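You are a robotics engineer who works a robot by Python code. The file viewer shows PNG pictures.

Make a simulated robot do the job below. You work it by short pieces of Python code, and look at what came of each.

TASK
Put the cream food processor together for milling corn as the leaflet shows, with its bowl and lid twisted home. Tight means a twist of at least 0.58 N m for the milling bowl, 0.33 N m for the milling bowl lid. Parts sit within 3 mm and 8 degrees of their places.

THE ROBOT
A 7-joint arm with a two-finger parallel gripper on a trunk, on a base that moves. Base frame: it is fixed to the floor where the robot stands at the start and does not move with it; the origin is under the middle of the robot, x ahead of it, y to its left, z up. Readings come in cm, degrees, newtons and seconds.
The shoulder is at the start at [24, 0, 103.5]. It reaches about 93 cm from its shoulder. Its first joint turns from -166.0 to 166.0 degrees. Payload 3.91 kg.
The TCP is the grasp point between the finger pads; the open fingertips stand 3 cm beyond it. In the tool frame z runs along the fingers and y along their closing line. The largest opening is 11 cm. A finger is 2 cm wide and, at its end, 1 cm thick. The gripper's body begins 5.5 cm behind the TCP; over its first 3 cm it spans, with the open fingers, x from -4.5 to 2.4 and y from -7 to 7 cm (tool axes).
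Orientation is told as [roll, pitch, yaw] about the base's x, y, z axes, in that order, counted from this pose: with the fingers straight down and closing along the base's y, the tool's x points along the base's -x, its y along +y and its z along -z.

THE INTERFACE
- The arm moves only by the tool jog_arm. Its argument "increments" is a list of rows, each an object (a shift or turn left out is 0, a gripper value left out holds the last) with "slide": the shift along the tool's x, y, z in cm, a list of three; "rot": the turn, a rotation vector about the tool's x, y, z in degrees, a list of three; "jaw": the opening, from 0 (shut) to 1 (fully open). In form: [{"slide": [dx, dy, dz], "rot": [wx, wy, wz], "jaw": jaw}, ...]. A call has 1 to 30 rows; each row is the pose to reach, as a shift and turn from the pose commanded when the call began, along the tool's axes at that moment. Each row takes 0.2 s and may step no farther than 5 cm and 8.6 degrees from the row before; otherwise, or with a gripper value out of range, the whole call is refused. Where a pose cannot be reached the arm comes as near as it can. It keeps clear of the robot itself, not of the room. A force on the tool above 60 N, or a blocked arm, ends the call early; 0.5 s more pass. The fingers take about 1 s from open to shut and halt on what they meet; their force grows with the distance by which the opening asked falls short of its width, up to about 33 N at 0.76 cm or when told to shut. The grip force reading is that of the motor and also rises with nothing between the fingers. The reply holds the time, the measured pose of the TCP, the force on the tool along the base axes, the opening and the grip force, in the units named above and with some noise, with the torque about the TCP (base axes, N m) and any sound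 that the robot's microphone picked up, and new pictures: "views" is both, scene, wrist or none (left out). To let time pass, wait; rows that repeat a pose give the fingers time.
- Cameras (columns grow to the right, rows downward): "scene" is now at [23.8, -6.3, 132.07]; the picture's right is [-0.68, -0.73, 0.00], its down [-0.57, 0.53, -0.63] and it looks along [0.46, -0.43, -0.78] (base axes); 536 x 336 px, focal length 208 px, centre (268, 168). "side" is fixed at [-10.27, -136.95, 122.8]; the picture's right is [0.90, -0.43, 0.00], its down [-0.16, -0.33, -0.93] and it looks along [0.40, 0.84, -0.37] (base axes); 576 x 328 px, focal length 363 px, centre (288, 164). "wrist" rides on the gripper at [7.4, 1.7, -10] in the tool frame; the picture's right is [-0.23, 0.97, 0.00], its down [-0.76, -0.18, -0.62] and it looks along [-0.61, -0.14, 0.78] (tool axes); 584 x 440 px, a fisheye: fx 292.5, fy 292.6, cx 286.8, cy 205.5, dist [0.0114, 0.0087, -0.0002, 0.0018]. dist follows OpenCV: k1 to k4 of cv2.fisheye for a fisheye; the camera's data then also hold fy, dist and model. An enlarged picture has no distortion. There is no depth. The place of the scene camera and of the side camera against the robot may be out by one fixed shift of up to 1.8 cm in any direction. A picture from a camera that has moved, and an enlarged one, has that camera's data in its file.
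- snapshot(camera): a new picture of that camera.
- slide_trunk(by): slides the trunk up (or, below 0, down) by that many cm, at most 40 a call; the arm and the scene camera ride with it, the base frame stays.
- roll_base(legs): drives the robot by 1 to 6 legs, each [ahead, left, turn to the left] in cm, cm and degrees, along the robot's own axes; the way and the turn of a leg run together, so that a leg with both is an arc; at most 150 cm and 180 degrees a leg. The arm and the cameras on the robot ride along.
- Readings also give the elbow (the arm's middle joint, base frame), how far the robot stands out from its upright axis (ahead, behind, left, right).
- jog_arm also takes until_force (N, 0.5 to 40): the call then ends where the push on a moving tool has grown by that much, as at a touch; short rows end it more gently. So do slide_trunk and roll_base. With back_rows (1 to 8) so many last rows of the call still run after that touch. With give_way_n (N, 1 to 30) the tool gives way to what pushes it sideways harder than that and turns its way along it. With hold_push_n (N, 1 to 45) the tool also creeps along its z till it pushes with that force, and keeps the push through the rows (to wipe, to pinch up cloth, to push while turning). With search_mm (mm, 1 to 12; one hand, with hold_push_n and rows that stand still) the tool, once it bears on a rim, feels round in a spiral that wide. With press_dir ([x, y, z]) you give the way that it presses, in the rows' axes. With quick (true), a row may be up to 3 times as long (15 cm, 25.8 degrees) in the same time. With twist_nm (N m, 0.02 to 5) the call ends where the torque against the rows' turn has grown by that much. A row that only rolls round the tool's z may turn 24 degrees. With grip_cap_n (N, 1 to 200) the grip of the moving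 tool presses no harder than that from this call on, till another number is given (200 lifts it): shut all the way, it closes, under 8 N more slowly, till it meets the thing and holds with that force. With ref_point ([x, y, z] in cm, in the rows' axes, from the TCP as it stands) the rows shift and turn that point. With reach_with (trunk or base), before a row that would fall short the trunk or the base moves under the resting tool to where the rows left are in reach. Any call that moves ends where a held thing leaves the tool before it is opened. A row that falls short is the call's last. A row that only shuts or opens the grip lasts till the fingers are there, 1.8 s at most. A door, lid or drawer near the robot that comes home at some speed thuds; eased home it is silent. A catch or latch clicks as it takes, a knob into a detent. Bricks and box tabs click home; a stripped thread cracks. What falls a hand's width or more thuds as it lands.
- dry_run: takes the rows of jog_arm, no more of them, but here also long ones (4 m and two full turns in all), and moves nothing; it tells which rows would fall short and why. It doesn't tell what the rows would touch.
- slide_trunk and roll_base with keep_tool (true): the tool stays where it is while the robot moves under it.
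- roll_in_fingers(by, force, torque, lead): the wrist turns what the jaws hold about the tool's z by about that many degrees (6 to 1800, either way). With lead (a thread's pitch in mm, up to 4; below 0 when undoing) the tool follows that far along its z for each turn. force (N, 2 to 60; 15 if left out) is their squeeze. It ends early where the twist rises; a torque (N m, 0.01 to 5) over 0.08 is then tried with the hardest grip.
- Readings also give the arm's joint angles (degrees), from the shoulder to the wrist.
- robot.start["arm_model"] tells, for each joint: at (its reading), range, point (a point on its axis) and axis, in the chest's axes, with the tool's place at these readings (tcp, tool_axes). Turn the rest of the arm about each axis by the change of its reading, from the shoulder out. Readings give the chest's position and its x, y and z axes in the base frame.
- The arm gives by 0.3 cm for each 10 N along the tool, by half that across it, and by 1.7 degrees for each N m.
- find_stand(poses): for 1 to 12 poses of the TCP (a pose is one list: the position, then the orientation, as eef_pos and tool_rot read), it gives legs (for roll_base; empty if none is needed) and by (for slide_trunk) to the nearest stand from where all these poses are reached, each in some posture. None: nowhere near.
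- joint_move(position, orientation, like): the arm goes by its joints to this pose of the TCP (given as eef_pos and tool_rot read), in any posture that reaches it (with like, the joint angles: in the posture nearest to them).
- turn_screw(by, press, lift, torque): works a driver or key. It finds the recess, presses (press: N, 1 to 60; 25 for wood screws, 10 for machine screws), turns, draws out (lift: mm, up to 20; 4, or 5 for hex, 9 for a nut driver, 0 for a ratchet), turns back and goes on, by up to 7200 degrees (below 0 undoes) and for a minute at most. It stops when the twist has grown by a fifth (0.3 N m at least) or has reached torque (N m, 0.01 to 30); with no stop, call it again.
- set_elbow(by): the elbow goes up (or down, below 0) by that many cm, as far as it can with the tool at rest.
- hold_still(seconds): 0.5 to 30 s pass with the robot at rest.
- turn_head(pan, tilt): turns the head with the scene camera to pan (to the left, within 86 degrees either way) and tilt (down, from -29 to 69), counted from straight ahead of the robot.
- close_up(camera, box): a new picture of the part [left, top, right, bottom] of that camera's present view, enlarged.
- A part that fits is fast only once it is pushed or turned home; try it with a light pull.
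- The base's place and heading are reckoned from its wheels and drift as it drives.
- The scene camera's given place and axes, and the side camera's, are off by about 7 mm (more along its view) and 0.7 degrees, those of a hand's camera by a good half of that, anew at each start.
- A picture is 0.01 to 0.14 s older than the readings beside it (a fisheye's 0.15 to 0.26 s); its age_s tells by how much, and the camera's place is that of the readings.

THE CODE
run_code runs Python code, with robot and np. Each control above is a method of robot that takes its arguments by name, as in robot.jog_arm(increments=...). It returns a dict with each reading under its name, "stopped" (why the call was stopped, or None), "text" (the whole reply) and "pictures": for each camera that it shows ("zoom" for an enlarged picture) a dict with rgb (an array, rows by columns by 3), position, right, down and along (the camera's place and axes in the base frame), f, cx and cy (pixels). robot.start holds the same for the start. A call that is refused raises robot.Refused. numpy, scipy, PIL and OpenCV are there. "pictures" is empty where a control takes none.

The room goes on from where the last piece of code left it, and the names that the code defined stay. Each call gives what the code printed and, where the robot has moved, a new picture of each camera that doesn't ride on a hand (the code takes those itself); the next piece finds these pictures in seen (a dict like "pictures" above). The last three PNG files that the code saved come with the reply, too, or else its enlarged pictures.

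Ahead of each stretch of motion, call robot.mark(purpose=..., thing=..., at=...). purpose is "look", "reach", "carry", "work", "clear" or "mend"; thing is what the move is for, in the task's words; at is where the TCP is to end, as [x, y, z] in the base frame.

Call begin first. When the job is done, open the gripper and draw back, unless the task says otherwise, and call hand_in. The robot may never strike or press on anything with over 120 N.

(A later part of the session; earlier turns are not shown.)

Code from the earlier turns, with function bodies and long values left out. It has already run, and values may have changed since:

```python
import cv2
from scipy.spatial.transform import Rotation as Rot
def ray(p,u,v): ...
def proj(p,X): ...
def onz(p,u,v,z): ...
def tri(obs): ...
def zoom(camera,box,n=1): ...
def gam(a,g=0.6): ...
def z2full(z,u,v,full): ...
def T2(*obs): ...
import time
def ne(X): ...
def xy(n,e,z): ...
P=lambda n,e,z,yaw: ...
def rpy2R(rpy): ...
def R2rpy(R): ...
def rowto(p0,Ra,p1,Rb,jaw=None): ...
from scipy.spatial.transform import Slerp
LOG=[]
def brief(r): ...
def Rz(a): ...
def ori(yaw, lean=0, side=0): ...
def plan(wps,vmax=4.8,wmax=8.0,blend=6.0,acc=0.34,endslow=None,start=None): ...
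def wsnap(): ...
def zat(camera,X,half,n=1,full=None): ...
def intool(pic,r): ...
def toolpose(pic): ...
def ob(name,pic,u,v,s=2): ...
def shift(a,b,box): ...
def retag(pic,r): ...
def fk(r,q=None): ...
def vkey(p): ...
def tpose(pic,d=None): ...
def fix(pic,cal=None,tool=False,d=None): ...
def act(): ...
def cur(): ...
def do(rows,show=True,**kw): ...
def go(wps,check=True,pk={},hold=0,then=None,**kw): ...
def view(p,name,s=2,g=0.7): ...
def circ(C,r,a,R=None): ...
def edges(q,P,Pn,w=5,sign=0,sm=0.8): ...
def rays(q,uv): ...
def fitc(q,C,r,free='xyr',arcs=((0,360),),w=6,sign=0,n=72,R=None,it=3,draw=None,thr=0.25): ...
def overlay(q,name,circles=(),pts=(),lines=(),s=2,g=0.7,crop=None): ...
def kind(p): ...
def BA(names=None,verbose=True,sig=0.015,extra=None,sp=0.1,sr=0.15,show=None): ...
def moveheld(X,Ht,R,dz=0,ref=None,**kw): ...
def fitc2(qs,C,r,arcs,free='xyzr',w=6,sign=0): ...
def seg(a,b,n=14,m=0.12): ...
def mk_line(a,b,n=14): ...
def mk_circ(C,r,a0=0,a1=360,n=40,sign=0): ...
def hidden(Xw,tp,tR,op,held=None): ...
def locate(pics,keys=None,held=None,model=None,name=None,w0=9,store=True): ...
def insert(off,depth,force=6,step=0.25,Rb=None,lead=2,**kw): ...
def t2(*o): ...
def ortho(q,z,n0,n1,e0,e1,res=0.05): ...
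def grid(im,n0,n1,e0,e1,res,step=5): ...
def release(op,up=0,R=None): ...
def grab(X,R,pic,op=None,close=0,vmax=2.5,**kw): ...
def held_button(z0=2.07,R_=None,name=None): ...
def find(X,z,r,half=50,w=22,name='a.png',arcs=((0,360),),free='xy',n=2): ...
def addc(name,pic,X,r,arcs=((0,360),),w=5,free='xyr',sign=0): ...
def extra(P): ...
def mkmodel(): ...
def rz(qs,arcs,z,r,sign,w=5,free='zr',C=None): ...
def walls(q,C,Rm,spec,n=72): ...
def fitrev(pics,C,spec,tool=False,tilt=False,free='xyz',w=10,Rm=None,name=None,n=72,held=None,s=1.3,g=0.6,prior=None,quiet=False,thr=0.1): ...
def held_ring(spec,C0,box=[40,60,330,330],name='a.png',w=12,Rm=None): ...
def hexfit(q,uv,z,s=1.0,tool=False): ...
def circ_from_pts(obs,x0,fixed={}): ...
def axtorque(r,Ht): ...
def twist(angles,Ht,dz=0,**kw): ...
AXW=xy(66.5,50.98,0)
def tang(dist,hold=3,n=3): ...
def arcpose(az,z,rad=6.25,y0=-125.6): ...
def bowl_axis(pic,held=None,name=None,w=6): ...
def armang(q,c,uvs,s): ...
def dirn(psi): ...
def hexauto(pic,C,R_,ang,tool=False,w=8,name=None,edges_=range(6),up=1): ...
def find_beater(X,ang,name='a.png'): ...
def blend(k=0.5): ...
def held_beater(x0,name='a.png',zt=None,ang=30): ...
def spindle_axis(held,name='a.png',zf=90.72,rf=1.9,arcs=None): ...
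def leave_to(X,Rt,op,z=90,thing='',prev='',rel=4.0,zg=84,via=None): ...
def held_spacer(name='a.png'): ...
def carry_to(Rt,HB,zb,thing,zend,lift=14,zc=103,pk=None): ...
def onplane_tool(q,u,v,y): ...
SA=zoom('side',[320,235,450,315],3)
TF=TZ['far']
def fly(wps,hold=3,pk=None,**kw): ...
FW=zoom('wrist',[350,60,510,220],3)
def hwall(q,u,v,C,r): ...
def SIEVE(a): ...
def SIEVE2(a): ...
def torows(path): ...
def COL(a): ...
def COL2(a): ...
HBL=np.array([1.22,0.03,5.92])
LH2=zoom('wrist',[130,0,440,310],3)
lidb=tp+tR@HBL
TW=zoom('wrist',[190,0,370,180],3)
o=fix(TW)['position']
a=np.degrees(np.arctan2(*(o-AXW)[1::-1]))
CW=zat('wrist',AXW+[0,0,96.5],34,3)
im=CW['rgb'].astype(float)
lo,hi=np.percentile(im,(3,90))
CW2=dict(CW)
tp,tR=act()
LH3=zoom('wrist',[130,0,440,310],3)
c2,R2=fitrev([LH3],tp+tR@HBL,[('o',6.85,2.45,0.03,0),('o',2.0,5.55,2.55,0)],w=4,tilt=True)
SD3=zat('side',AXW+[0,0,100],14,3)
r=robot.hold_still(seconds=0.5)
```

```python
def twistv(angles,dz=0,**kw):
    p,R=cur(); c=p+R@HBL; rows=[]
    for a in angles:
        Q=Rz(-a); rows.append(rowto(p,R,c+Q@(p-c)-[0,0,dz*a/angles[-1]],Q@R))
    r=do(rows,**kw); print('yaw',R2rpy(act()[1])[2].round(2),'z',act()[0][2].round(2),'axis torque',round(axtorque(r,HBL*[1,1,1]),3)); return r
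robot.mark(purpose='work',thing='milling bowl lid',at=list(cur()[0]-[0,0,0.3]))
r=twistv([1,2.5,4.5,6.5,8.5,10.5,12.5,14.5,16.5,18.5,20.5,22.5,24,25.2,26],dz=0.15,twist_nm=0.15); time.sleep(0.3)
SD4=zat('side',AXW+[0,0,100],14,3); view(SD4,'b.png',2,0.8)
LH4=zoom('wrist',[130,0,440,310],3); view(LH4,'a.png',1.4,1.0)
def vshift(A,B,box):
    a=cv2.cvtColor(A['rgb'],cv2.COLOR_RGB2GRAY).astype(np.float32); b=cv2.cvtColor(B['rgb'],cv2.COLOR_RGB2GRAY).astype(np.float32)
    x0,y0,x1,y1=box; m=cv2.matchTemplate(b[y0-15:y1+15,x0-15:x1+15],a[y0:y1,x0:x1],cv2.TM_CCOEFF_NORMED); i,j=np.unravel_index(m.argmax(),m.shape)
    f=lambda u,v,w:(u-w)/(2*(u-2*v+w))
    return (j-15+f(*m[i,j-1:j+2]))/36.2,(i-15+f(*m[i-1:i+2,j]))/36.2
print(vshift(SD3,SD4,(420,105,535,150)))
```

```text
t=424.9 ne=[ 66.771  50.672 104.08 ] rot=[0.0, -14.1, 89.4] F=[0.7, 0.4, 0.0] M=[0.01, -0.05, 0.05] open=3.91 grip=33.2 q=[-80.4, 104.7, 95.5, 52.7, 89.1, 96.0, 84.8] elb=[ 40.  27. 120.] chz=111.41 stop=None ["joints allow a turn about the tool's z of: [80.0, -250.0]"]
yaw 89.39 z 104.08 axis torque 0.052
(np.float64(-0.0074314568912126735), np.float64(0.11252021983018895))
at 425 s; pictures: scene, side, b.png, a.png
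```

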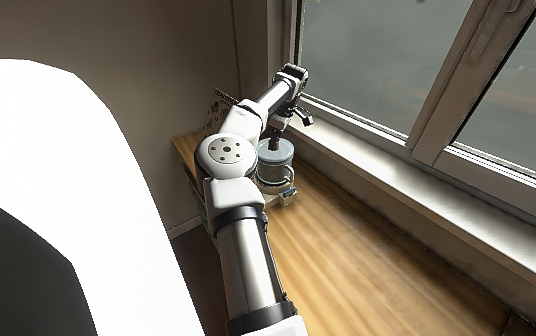

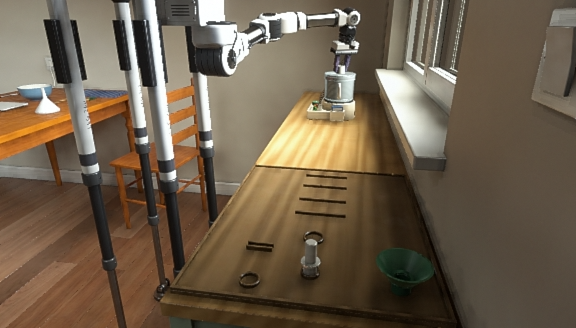

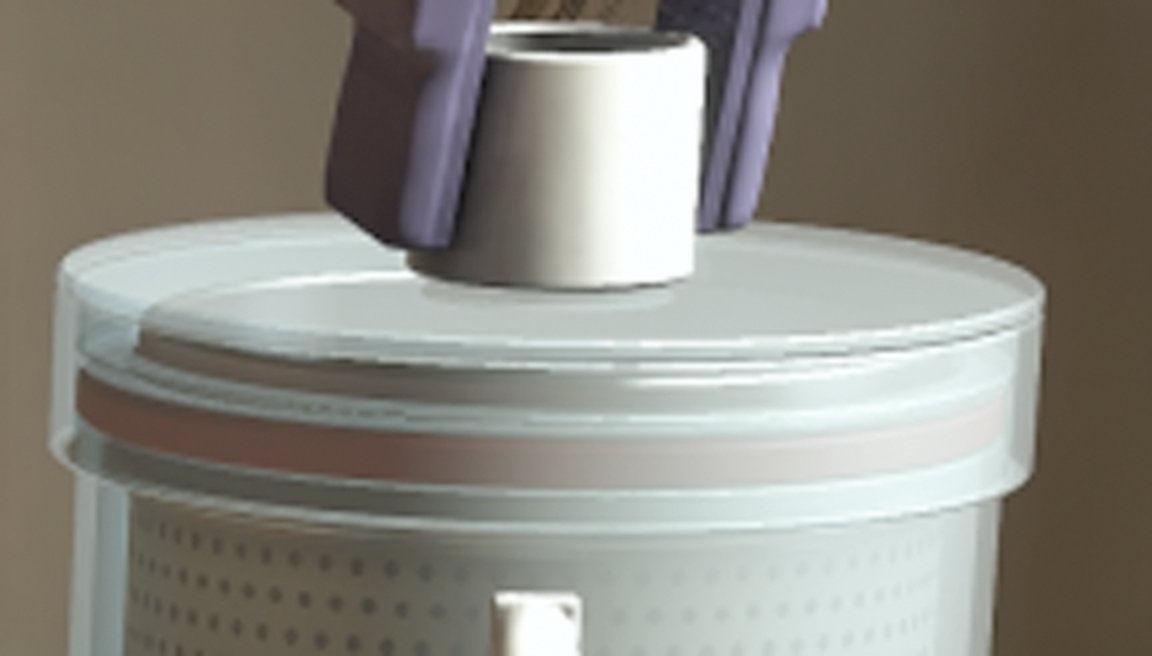

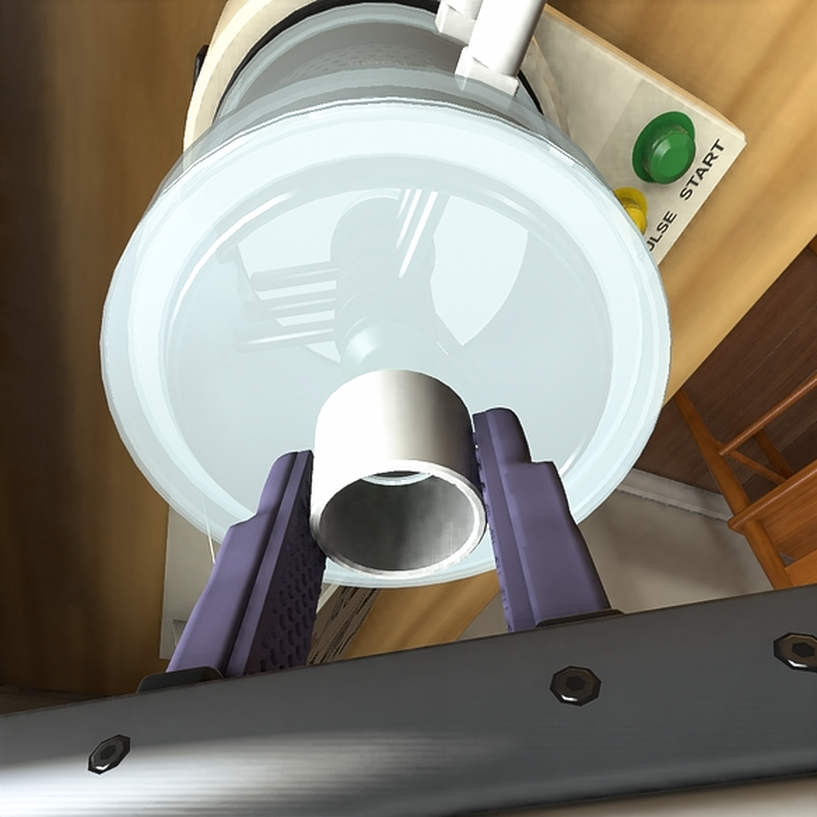

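```python
ang_=[1,2.7,4.7,6.7,8.7,10.7,12.5,14,15.3]+list(15.3+np.arange(1,22)*0.9)
r=twistv(ang_,dz=0.15,twist_nm=0.2); time.sleep(0.3)
SD5=zat('side',AXW+[0,0,100],14,3); view(SD5,'b.png',2,0.8); print(vshift(SD3,SD5,(420,105,535,150)))
print(r['text'][-400:])
```

```text
t=429.5 ne=[ 66.515  50.847 103.98 ] rot=[0.0, -14.1, 64.0] F=[-1.0, 1.8, 0.0] M=[0.19, -0.52, -0.11] open=3.91 grip=32.6 q=[-85.7, 104.5, 93.2, 60.7, 89.4, 90.4, 106.5] elb=[ 36.  28. 120.] chz=111.41 stop=stopped in row 22: the torque grew by the amount asked; the commanded pose is now the measured one ["joints allow a turn about the tool's z of: [60.0, -270.0]", 'stopped in row 22: the torque grew by the amount asked; the commanded pose is now the measured one']
yaw 64.0 z 103.99 axis torque -0.114
(np.float64(-0.018878403783503157), np.float64(0.21923452718646486))
's z of: [60.0, -270.0]
trunk travel left (down, up): [-62.9, 5.4]
robot x, y, heading: [0.92, -9.38, -34.9]
stands out: [66.8, 34.0, 60.7, 34.0]
chest position: [12.56, -17.21, 111.41]
chest axes: [[0.8202, -0.5721, 0.0001], [0.5721, 0.8202, -0.0001], [0.0, 0.0001, 1.0]]
head pan, tilt: [54.9, 39.9]
stopped in row 22: the torque grew by the amount asked; the commanded pose is now the measured one
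at 430 s; pictures: scene, side, b.png
```

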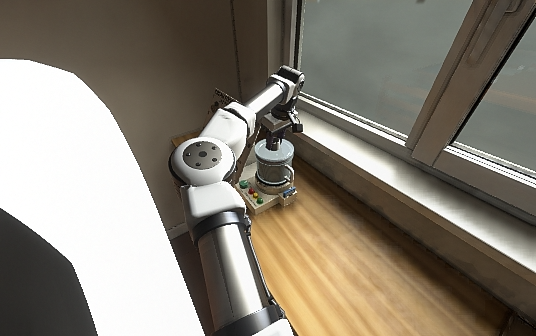

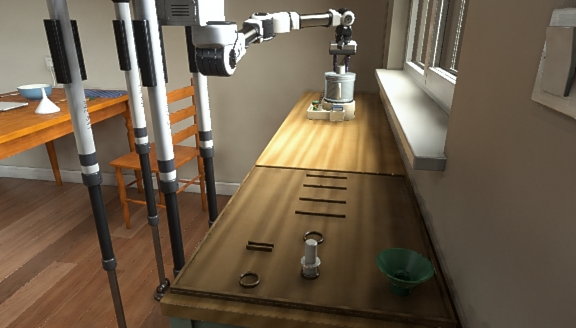

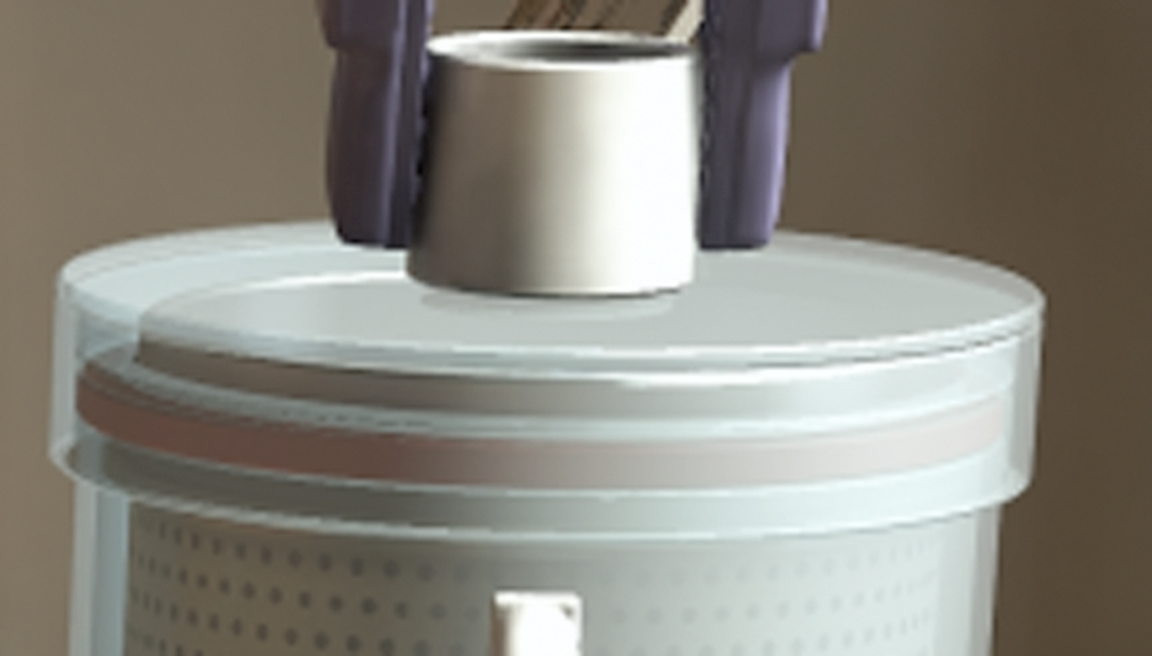

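```python
for k in range(8):
    r=twistv([0.15,0.3,0.4,0.4],twist_nm=0.62)
    if r['stopped'] or axtorque(r,HBL)>0.44: break
SD5=zat('side',AXW+[0,0,100],14,3); view(SD5,'b.png',2,0.8); print(vshift(SD3,SD5,(420,105,535,150)))
```

```text
t=430.4 ne=[ 66.515  50.847 103.98 ] rot=[0.0, -14.1, 64.0] F=[-0.3, 0.9, -1.0] M=[0.19, -0.32, 0.04] open=3.91 grip=32.5 q=[-85.7, 104.5, 93.2, 60.8, 89.4, 90.4, 106.4] elb=[ 36.  28. 120.] chz=111.41 stop=None ["joints allow a turn about the tool's z of: [60.0, -280.0]"]
yaw 64.01 z 103.99 axis torque 0.038
t=431.3 ne=[ 66.52   50.839 103.98 ] rot=[0.0, -14.3, 64.0] F=[1.1, 0.3, 0.9] M=[-0.07, 0.31, 0.2] open=3.91 grip=32.9 q=[-85.7, 104.6, 93.2, 60.8, 89.4, 90.4, 106.5] elb=[ 36.  28. 120.] chz=111.41 stop=None ["joints allow a turn about the tool's z of: [60.0, -280.0]"]
yaw 63.94 z 104.02 axis torque 0.203
rebase rot 0.75
t=432.2 ne=[ 66.52   50.839 103.98 ] rot=[0.0, -14.3, 63.8] F=[-0.2, -0.1, 0.1] M=[-0.01, 0.02, 0.44] open=3.91 grip=32.7 q=[-85.8, 104.6, 93.2, 61.0, 89.5, 90.3, 106.6] elb=[ 36.  28. 120.] chz=111.41 stop=None ["joints allow a turn about the tool's z of: [60.0, -280.0]"]
yaw 63.76 z 103.99 axis torque 0.44
t=433.1 ne=[ 66.512  50.833 103.98 ] rot=[-0.1, -14.4, 63.3] F=[0.8, -0.4, 0.1] M=[-0.01, 0.16, 0.65] open=3.91 grip=32.7 q=[-85.9, 104.6, 93.2, 61.2, 89.5, 90.1, 107.0] elb=[ 36.  28. 120.] chz=111.41 stop=None ["joints allow a turn about the tool's z of: [60.0, -280.0]"]
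yaw 63.22 z 103.99 axis torque 0.653
(np.float64(-0.01935572749343366), np.float64(0.21962780237856488))
at 433 s; pictures: scene, side, b.png
```

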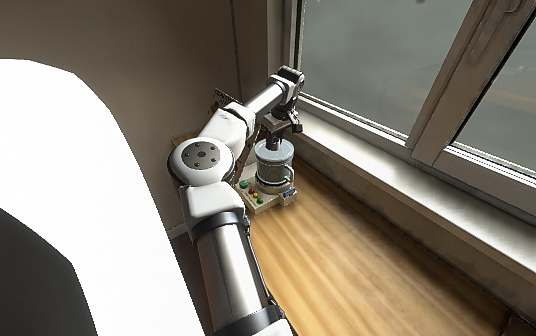

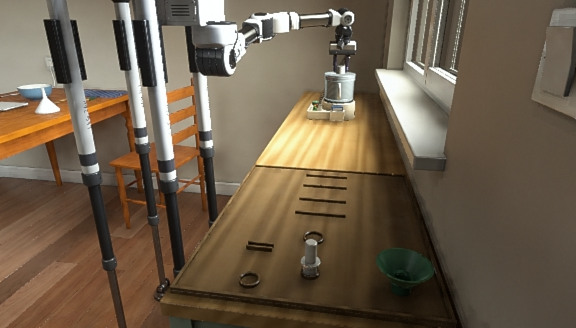

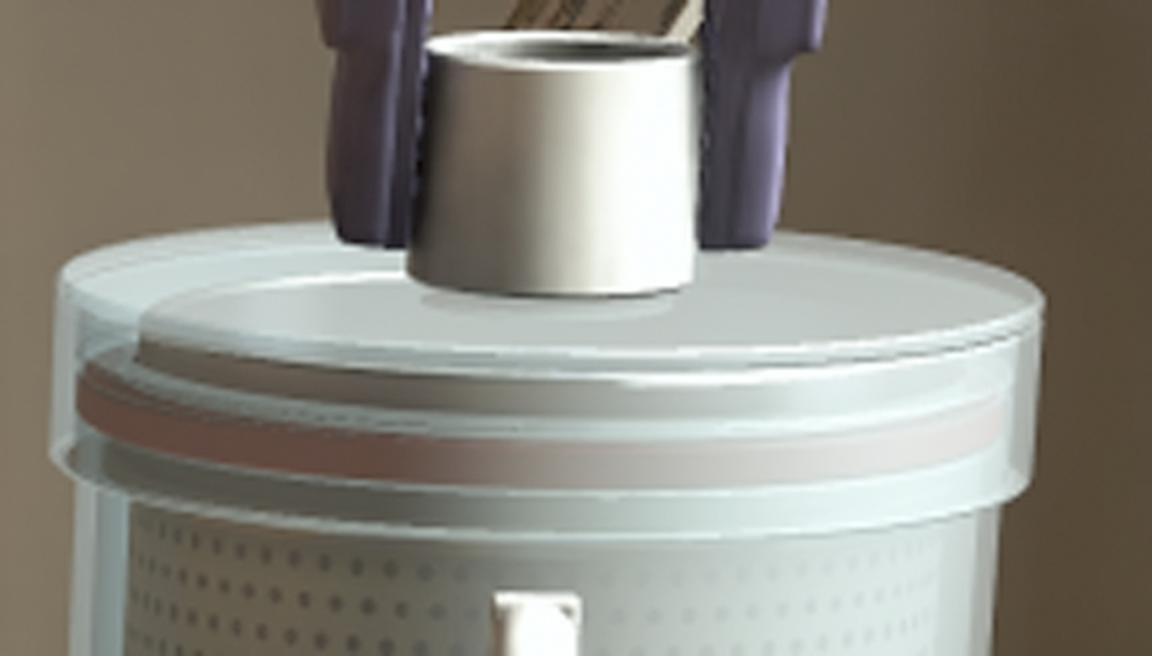

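```python
SA2=zoom('side',[366,243,446,303],3); view(SA2,'a.png',2,0.6)
fw=[(FW,1.5,[(41,570),(100,440),(220,325),(380,242),(530,214),(650,240),(705,345),(660,460),(540,580),(380,665),(220,696),(90,665)])]
FU=circ_from_pts(fw+[(SA,2,[(502,210),(680,106),(978,280),(780,391),(600,335),(560,133),(860,160),(930,365)]),(TF,2,[(377,160),(510,76),(634,150),(505,236),(420,212),(590,212),(430,94),(590,97)])],[*xy(82,-66.5,86),4.5])
FL=circ_from_pts([(FW,1.5,[(156,430),(200,488),(300,478),(400,400),(418,340),(380,290)]),(SA,2,[(622,310),(690,285),(770,305),(825,360)])],[*FU[:2],83.3,2.2])
FT=circ_from_pts([(FW,1.5,[(196,420),(240,465),(330,432),(372,360),(320,323),(240,355)]),(SA,2,[(647,335),(700,307),(760,322),(793,365)])],[*FU[:2],83.3,1.4])
q=fix(SA); print([round(hwall(q,725/2,v/2,FU,r_),2) for v,r_ in ((442,2.2),(432,2.2),(502,1.64))])
Rf=ori(-78,23); GF=FU[:3]-Rf[:,2]*1.5; print(ne(GF))
p,R=cur()
print(robot.dry_run(increments=[rowto(p,R,a_,b) for a_,b in [(p+[0,0,5],R),(xy(65,-7,103),ori(-10,18)),(GF-Rf[:,2]*6,Rf),(GF,Rf)]])['text'][:400])
```

```text
[ 82.281 -66.688  85.973] 4.436 rms 0.085
[ 82.25  -66.71   83.372] 2.002 rms 0.026
[ 82.259 -66.731  83.354] 1.366 rms 0.033
[np.float64(82.9), np.float64(83.13), np.float64(80.99)]
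[ 81.852 -66.288  87.354]
every row is in reach
at 433 s; pictures: scene, side, a.png
```

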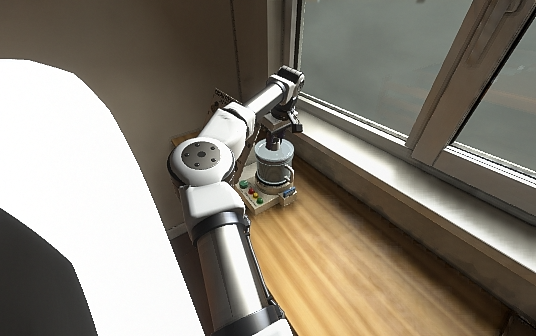

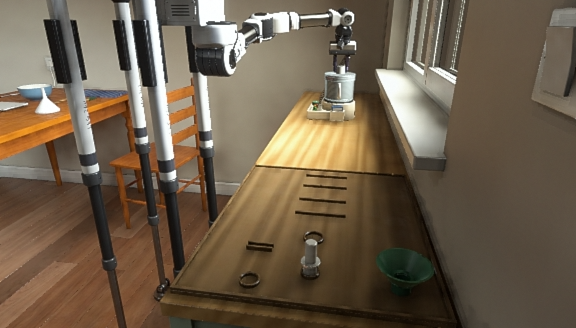

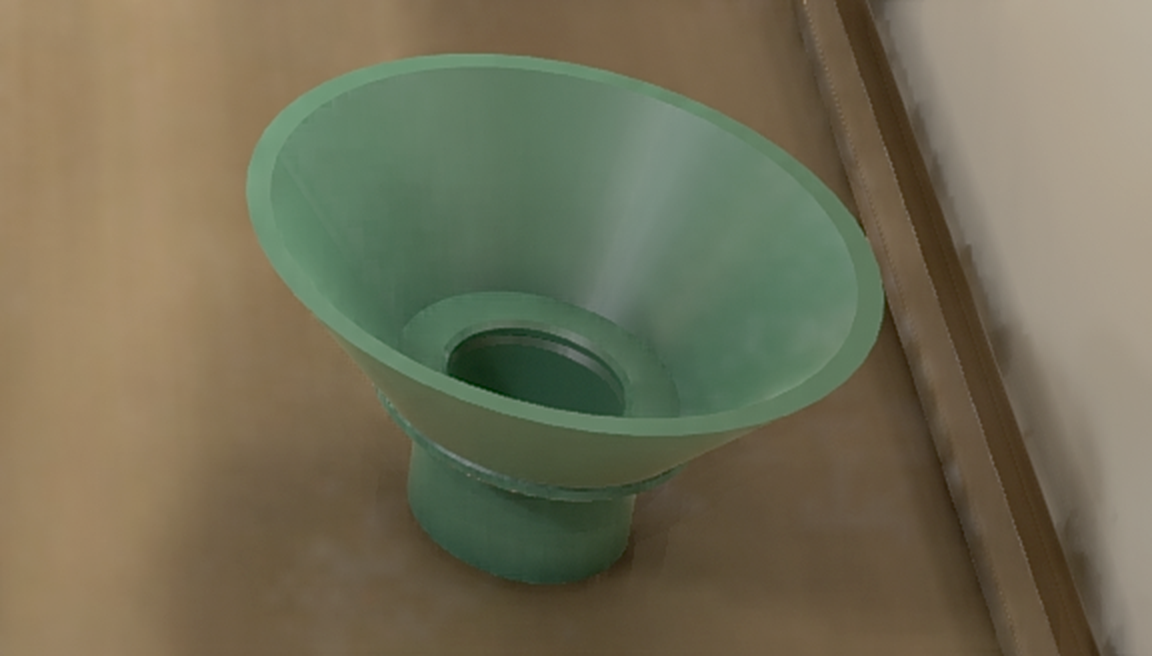

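```python
p,R=cur()
robot.mark(purpose='clear',thing='milling bowl lid',at=[p[0],p[1],109]); r=release(5.4); brief(r)
blend(); p,R=cur()
robot.mark(purpose='reach',thing='funnel',at=list(GF))
Hv=GF-Rf[:,2]*5.5
Rm=Slerp([0,1],Rot.from_matrix(np.array([R,Rf])))([0.12,0.46]).as_matrix()
r=fly([(np.array([p[0],p[1],109.5]),R,None),(xy(65,32,108),Rm[0],6),(xy(66,-7,104),Rm[1],10.2),(Hv+xy(-4,5,4.5),Rf,10.2),(Hv,Rf,10.2)])
FW2=zoom('wrist',[190,40,380,230],3)
FSP=[('c',4.44,0,None,0),('c',4.13,0,None,0),('c',2.0,-2.6,None,0),('c',1.37,-2.6,None,0)]
cf_,_=fitrev([FW2],FU[:3],FSP[:1],w=12,name='a.png',s=1.8,g=0.7)
cf2,Rf2=fitrev([FW2],cf_,FSP,w=4,tilt=True)
view(zat('scene',AXW+[0,0,97],26,3),'b.png',1.8,0.8)
```

```text
t=433.9 ne=[ 66.506  50.841 103.99 ] rot=[0.0, -14.4, 62.7] F=[0.1, 0.6, -0.4] M=[-0.02, -0.01, -0.02] open=5.43 grip=0.0 q=[-86.0, 104.6, 93.1, 61.4, 89.5, 90.0, 107.4] elb=[ 36.  28. 120.] chz=111.41 stop=None ['mean force: [0.31, -0.04, 0.13]', "joints allow a turn about the tool's z of: [60.0, -280.0]"]
blend [ 0.13 -0.14  0.4 ]
t=440.0 ne=[ 79.739 -65.011  92.8  ] rot=[-0.2, -23.0, -78.4] F=[0.3, -0.4, -0.3] M=[0.0, 0.02, 0.0] open=10.19 grip=0.1 q=[25.9, 92.6, 95.1, 49.0, 97.2, 68.4, 146.2] elb=[ 61. -26. 113.] chz=111.37 stop=None ['mean force: [0.4, -0.49, -0.13]', "joints allow a turn about the tool's z of: [20.0, -320.0]"]
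fitrev [ 82.282 -66.576  86.235] tilt [0. 0.] sd [0.002 0.005 0.006] med 0.24 inl 72 72
fitrev [ 82.291 -66.58   86.219] tilt [0.16  0.103] sd [0.002 0.006 0.008 0.05  0.052] med 0.5 inl 203 288
at 440 s; pictures: scene, side, a.png, b.png
```

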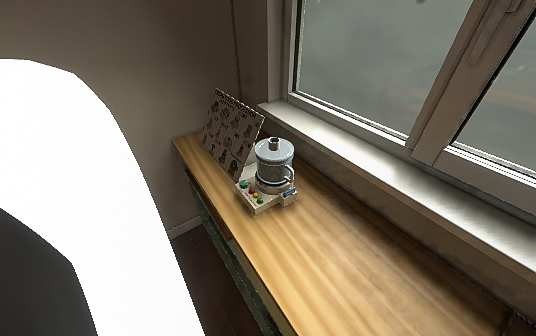

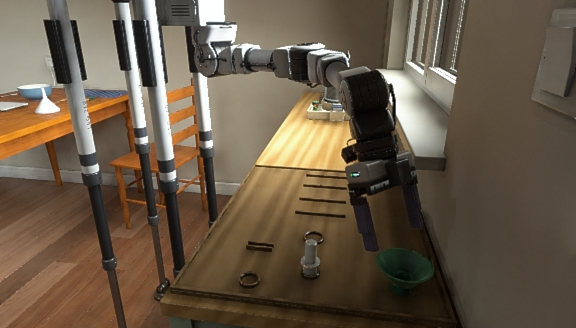

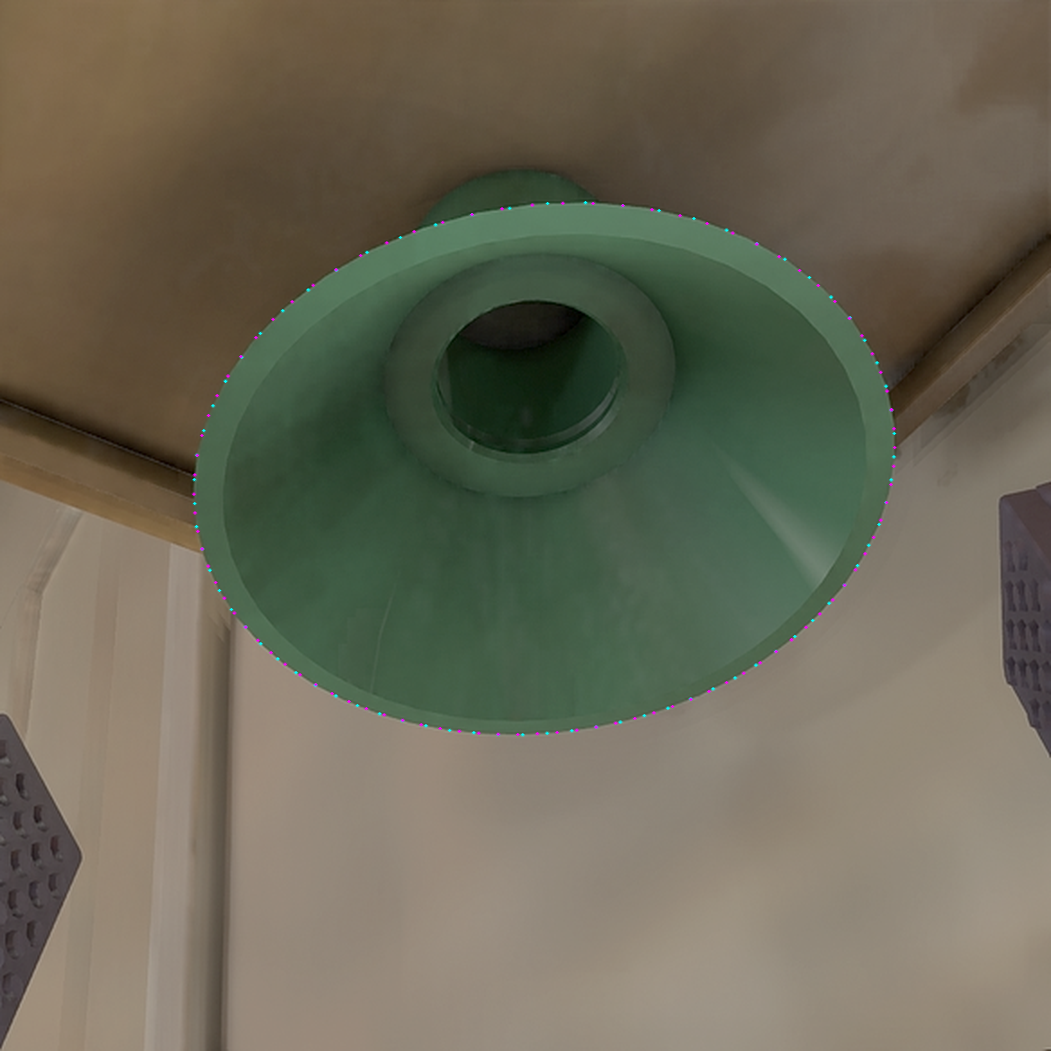

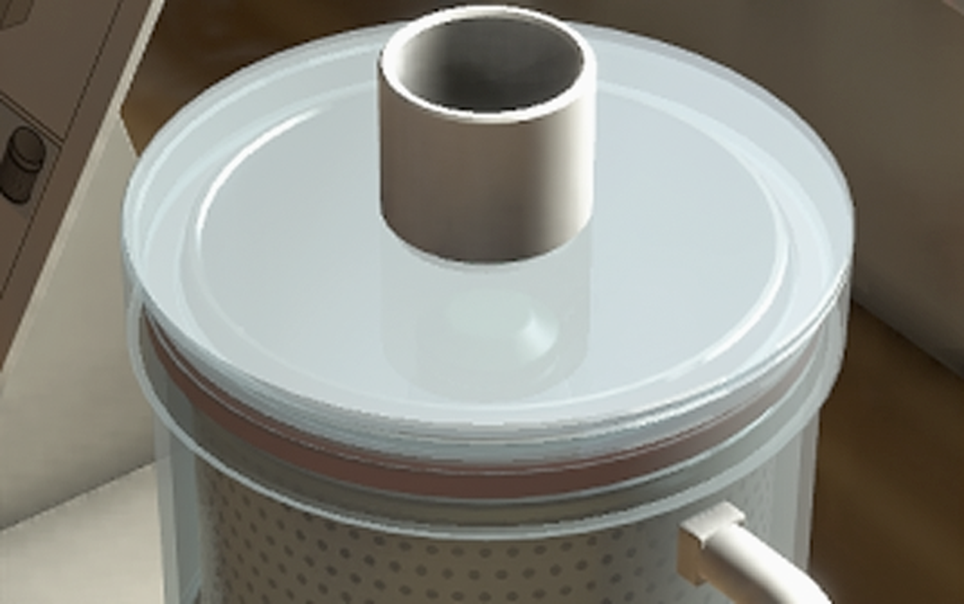

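```python
blend()
GF=xy(82.3,-66.62,86.17)-Rf[:,2]*1.3
r=grab(GF,Rf,FW2,op=10.0,vmax=2.0)
FH=zoom('wrist',[150,60,410,320],3); tp,tR=tpose(FH)
c1,_=fitrev([FH],xy(82.3,-66.62,86.1),FSP[:1],w=12,name='a.png',s=1.8,g=0.7)
c2,R2=fitrev([FH],c1,FSP,w=4,tilt=True)
print(tR.T@(c1-tp),tR.T@(c2-tp),tR.T@R2[:,2],tR.T@np.array([0,0,1.]))
view(zoom('side',[356,233,456,308],3),'b.png',1.8,0.6)
```

```text
blend [0.3  0.01 0.32]
t=442.7 ne=[ 81.768 -66.251  87.47 ] rot=[-0.2, -23.2, -77.8] F=[-0.2, 0.5, 0.6] M=[-0.02, -0.01, -0.02] open=8.71 grip=33.0 q=[32.3, 87.4, 95.6, 34.9, 97.2, 63.5, 152.9] elb=[ 59. -29. 109.] chz=111.37 stop=None ["joints allow a turn about the tool's z of: [10.0, -330.0]"]
fitrev [ 82.345 -66.639  86.129] tilt [0. 0.] sd [0.003 0.006 0.005] med 0.22 inl 57 59
fitrev [ 82.349 -66.636  86.122] tilt [0.228 0.076] sd [0.003 0.007 0.007 0.051 0.048] med 0.49 inl 202 272
[0.015 0.031 1.407] [0.017 0.036 1.414] [-0.401 -0.003 -0.916] [-0.397 -0.004 -0.918]
at 443 s; pictures: scene, side, a.png, b.png
```

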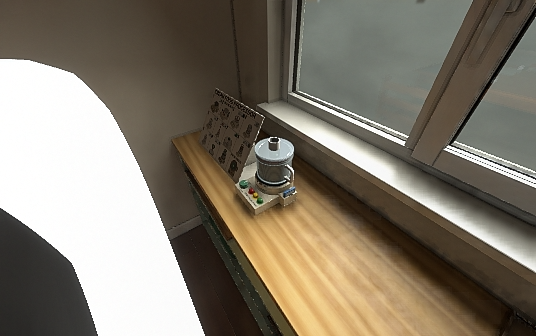

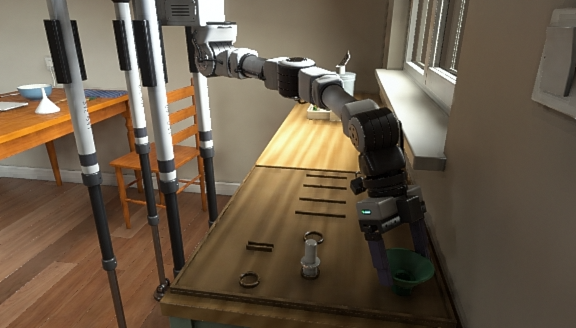

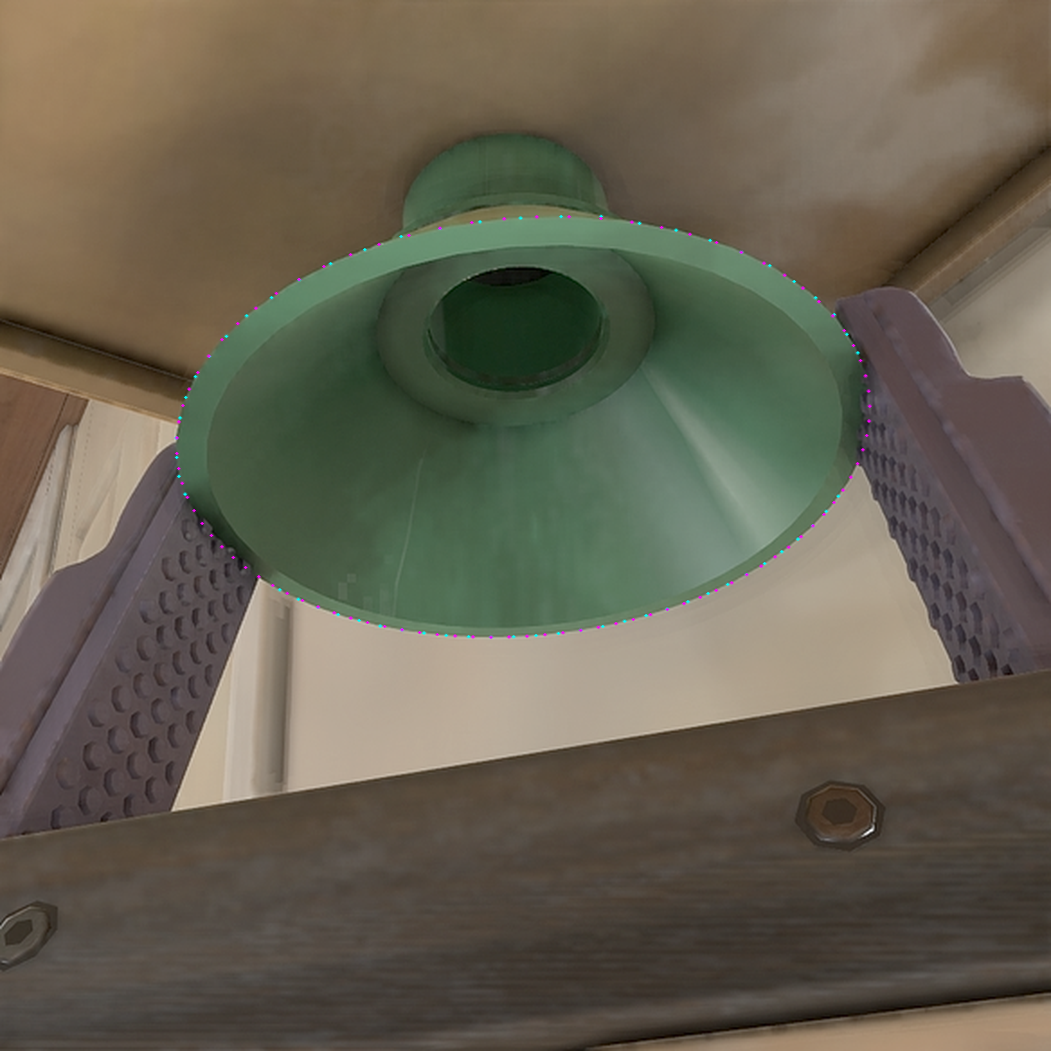

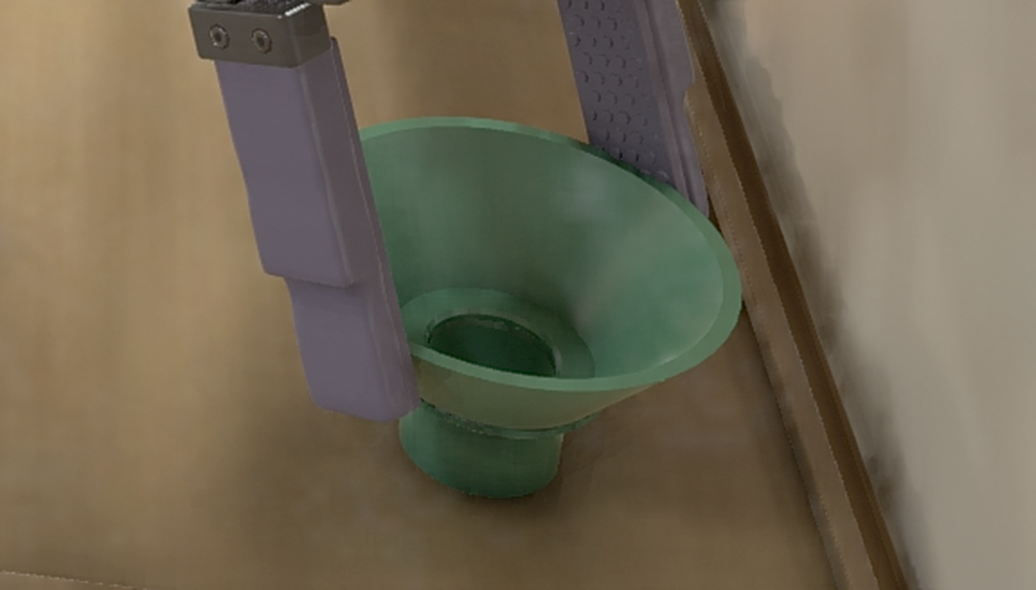

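```python
UPF=tR.T@np.array([0,0,1.]); HTF=np.array([0.016,0.03,1.41]); HBF=HTF-5.1*UPF
Rt=ori(55,23.4); print(Rt@UPF)
robot.mark(purpose='carry',thing='funnel',at=list(AXW+[0,0,101.4]-Rt@HBF))
blend(); p,R=cur(); T=AXW+xy(0,0.05,104.4)-Rt@HBF; print(ne(T))
Rm=Slerp([0,1],Rot.from_matrix(np.array([R,Rt])))([0.02,0.14,0.55,0.93]).as_matrix()
r=fly([(p-R[:,2]*8,Rm[0],None),(xy(72,-48,101),Rm[1],None),(xy(65,-7,108),Rm[2],None),(T+xy(-1,-14,2.3),Rm[3],None),(T+[0,0,2.2],Rt,None),(T,Rt,None)],pk=dict(blend=4,acc=0.45,endslow=0.3))
FH2=zoom('wrist',[150,40,410,300],3); tp,tR=tpose(FH2)
c1,_=fitrev([FH2],tp+tR@HTF,FSP[:1],w=12)
c2,R2=fitrev([FH2],c1,FSP,w=5,tilt=True,name='a.png',s=1.8,g=0.9); print(tR.T@(c2-tp),tR.T@R2[:,2],'bottom',ne(c2-5.1*R2[:,2]))
SD3=zat('side',AXW+[0,0,105],14,3); view(SD3,'b.png',2,0.8)
SC3=zat('scene',AXW+[0,0,104],16,3); view(SC3,'c.png',2,0.8)
```

```text
[ 0.003 -0.002  1.   ]
blend [ 0.12 -0.31 -0.17]
[ 66.549  50.483 110.8  ]
t=448.8 ne=[ 66.731  50.608 110.63 ] rot=[0.0, -23.4, 54.9] F=[-0.4, 0.6, -0.1] M=[-0.02, 0.02, 0.0] open=8.71 grip=33.2 q=[-88.0, 105.1, 82.9, 66.9, 100.8, 93.8, 112.3] elb=[ 35.  27. 121.] chz=111.49 stop=None ['mean force: [0.09, 0.06, -1.11]', "joints allow a turn about the tool's z of: [60.0, -290.0]"]
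fitrev [ 66.825  51.024 109.452] tilt [0. 0.] sd [0.005 0.004 0.005] med 0.02 inl 56 58
fitrev [ 66.826  51.021 109.445] tilt [-0.141  0.241] sd [0.006 0.005 0.007 0.052 0.05 ] med 0.47 inl 201 265
[0.028 0.035 1.387] [-0.403 -0.003 -0.915] bottom [ 66.816  50.999 104.345]
at 449 s; pictures: scene, side, a.png, b.png, c.png
```

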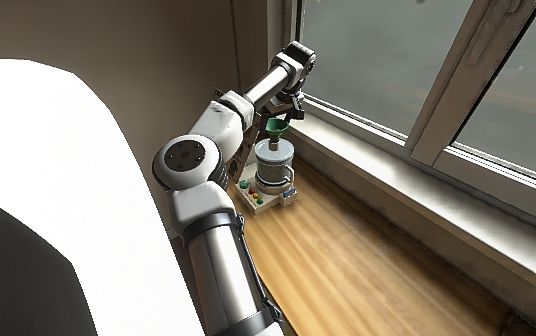

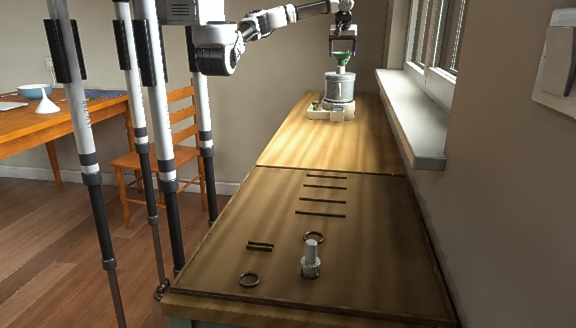

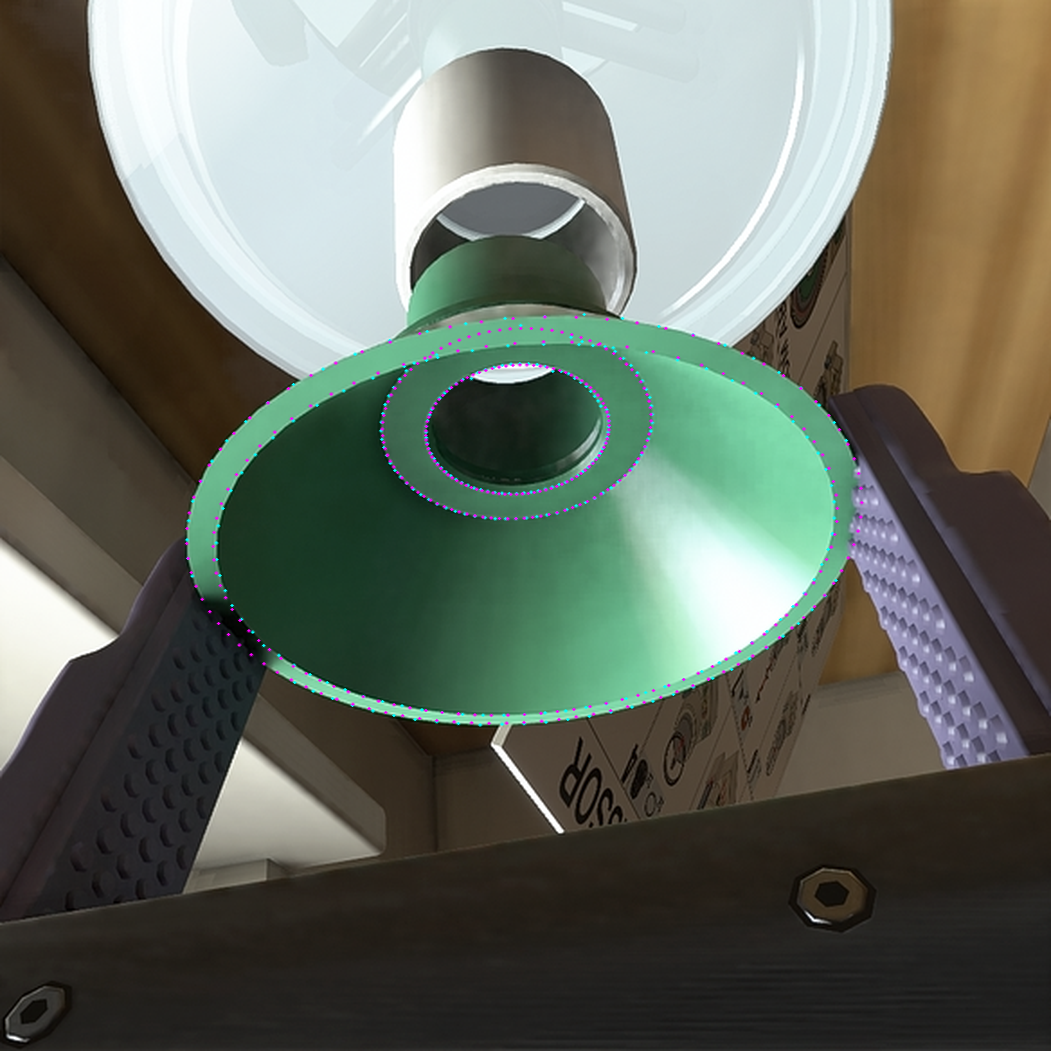

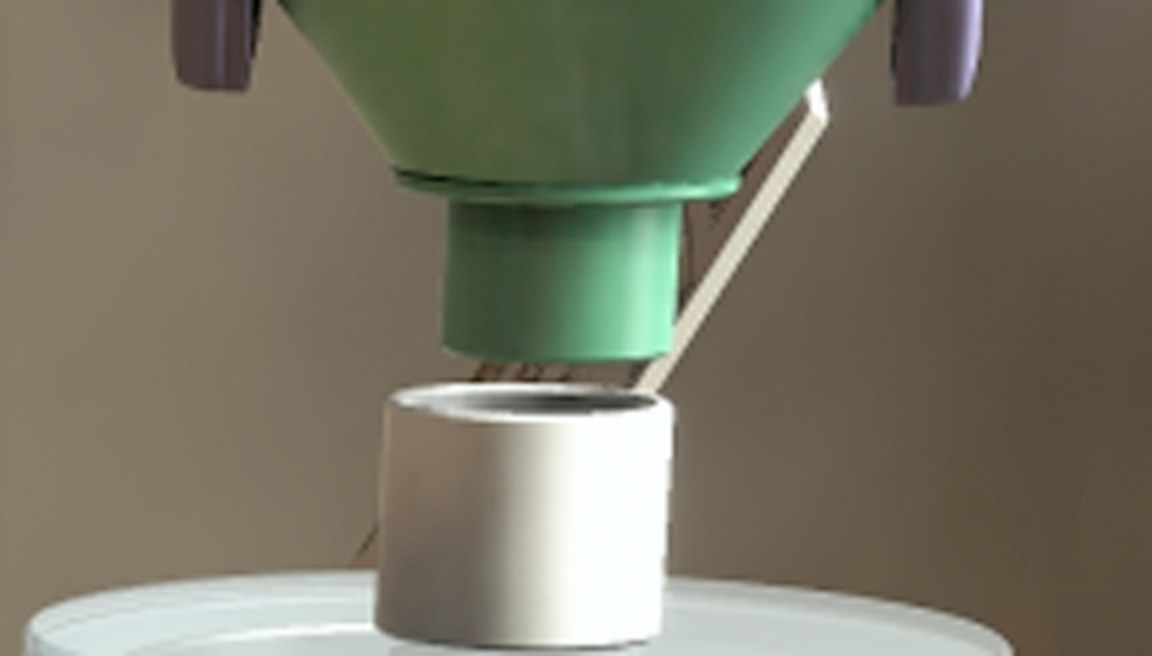

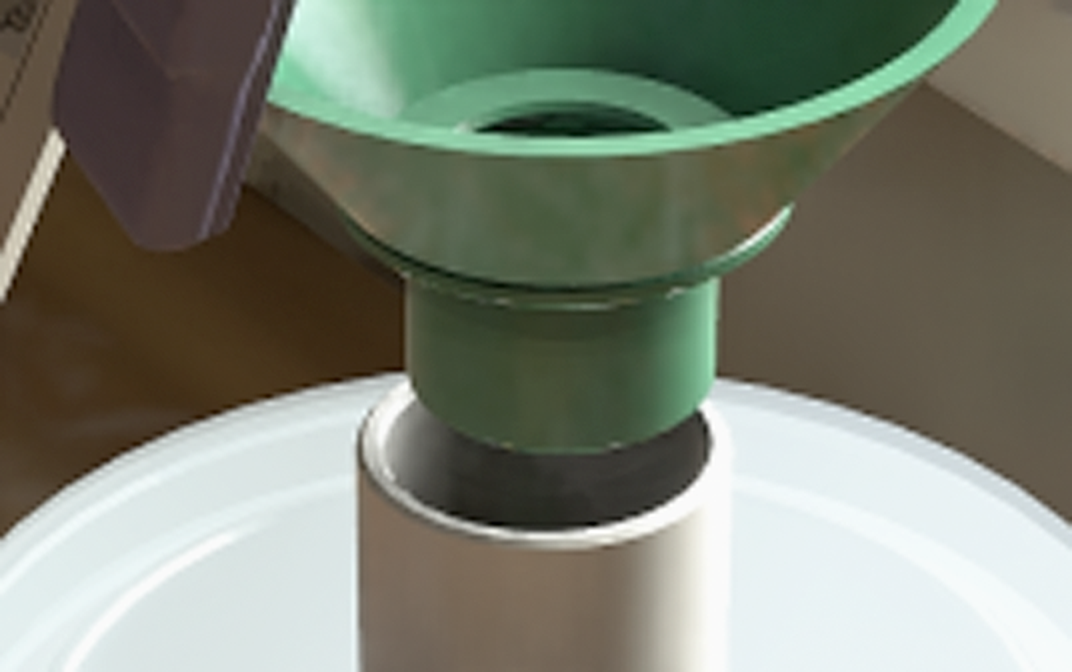

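```python
CH=zat('wrist',AXW+[0,0,103],42,3); o=fix(CH)['position']; a=np.degrees(np.arctan2(*(o-AXW)[1::-1]))
cc_,_=fitrev([CH],AXW+xy(0,0,98.0),[('c',2.0,2.55,None,0,((a-75,a+75),)),('c',2.0,5.55,None,0,((a-110,a-80),(a+80,a+110))),('c',1.72,5.58,None,0,((a-70,a+70),))],w=14,name='a.png',s=1.6,g=0.9)
cl_,_=fitrev([FH2],cc_,[('c',6.85,2.45,None,0,((a+80,a+135),(a-135,a-80)))],w=8)
cs_,_=fitrev([CH],c2-5.1*R2[:,2],[('c',1.61,0.04,None,0,((a-70,a+70),))],w=6,free='xy')
```

```text
fitrev [66.596 50.915 98.004] tilt [0. 0.] sd [0.007 0.008 0.017] med 0.45 inl 34 41
fitrev [66.603 51.011 97.825] tilt [0. 0.] sd [0.021 0.02  0.016] med 0.16 inl 21 21
fitrev [ 66.832  51.054 104.345] tilt [0. 0.] sd [0.002 0.001] med 0.24 inl 26 28
at 449 s; pictures: a.png
```

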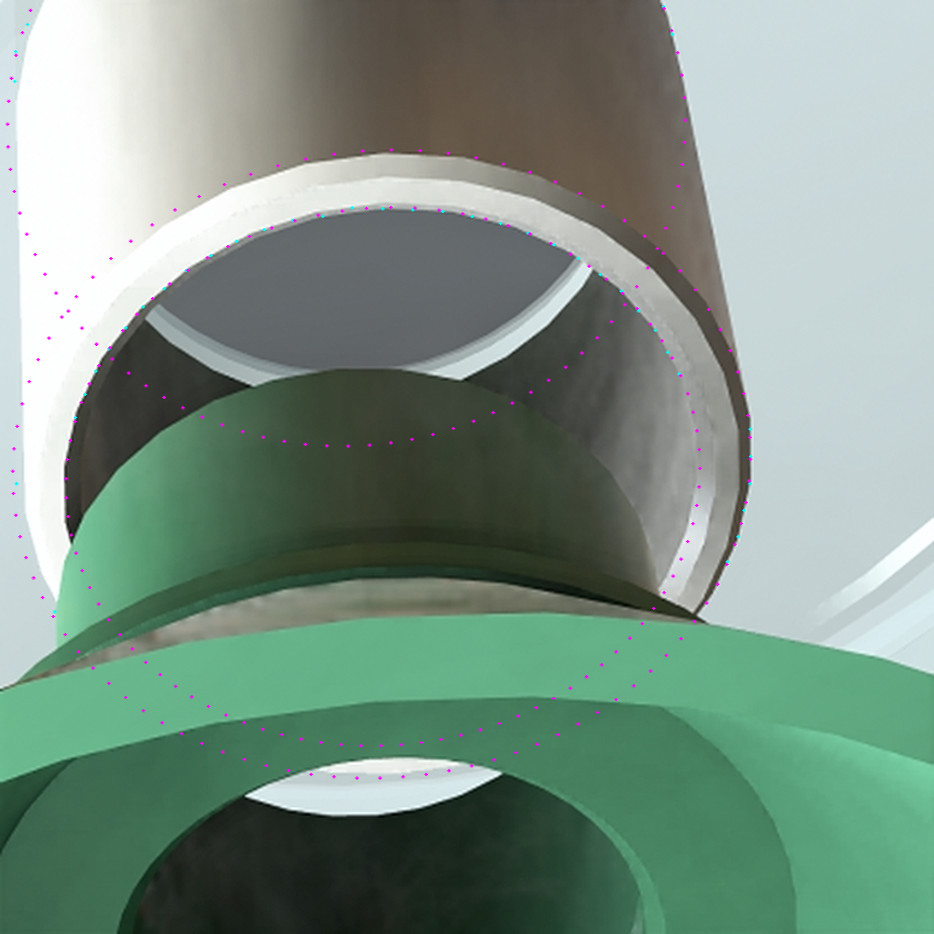

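```python
r=insert(xy(-0.31,-0.13,0),3.5,force=8,step=0.25,lead=2); time.sleep(0.3)
tp,tR=act(); print('bottom',ne(tp+tR@HBF))
SD3=zat('side',AXW+[0,0,104],14,3); view(SD3,'b.png',2,0.8)
SC3=zat('scene',AXW+[0,0,104],16,3); view(SC3,'c.png',1.6,0.8)
FH3=zoom('wrist',[150,40,410,300],3); tp,tR=tpose(FH3)
c2,R2=fitrev([FH3],tp+tR@HTF,FSP,w=6,tilt=True,name='a.png',s=1.4,g=0.9); print(tR.T@(c2-tp),tR.T@R2[:,2])
```

```text
t=452.2 ne=[ 66.422  50.281 107.88 ] rot=[-0.1, -23.4, 54.9] F=[-0.4, 0.3, 0.0] M=[0.01, 0.0, 0.05] open=8.71 grip=32.8 q=[-89.5, 102.5, 83.2, 70.2, 102.6, 92.7, 110.4] elb=[ 34.  28. 119.] chz=111.34 stop=stopped in row 14: the force on the tool changed by as much as was asked; the commanded pose now lies on the row's line, as far along as the tool got ["joints allow a turn about the tool's z of: [60.0, -290.0]", "stopped in row 14: the force on the tool changed by as much as was asked; the commanded pose now lies on the row's line, as far along as the tool got"]
went [-0.341 -0.222 -2.858]
bottom [ 66.446  50.857 101.46 ]
fitrev [ 66.457  50.83  106.547] tilt [-0.28   0.333] sd [0.006 0.005 0.007 0.055 0.051] med 0.48 inl 203 267
[0.027 0.036 1.386] [-0.403 -0.002 -0.915]
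at 452 s; pictures: scene, side, b.png, c.png, a.png
```

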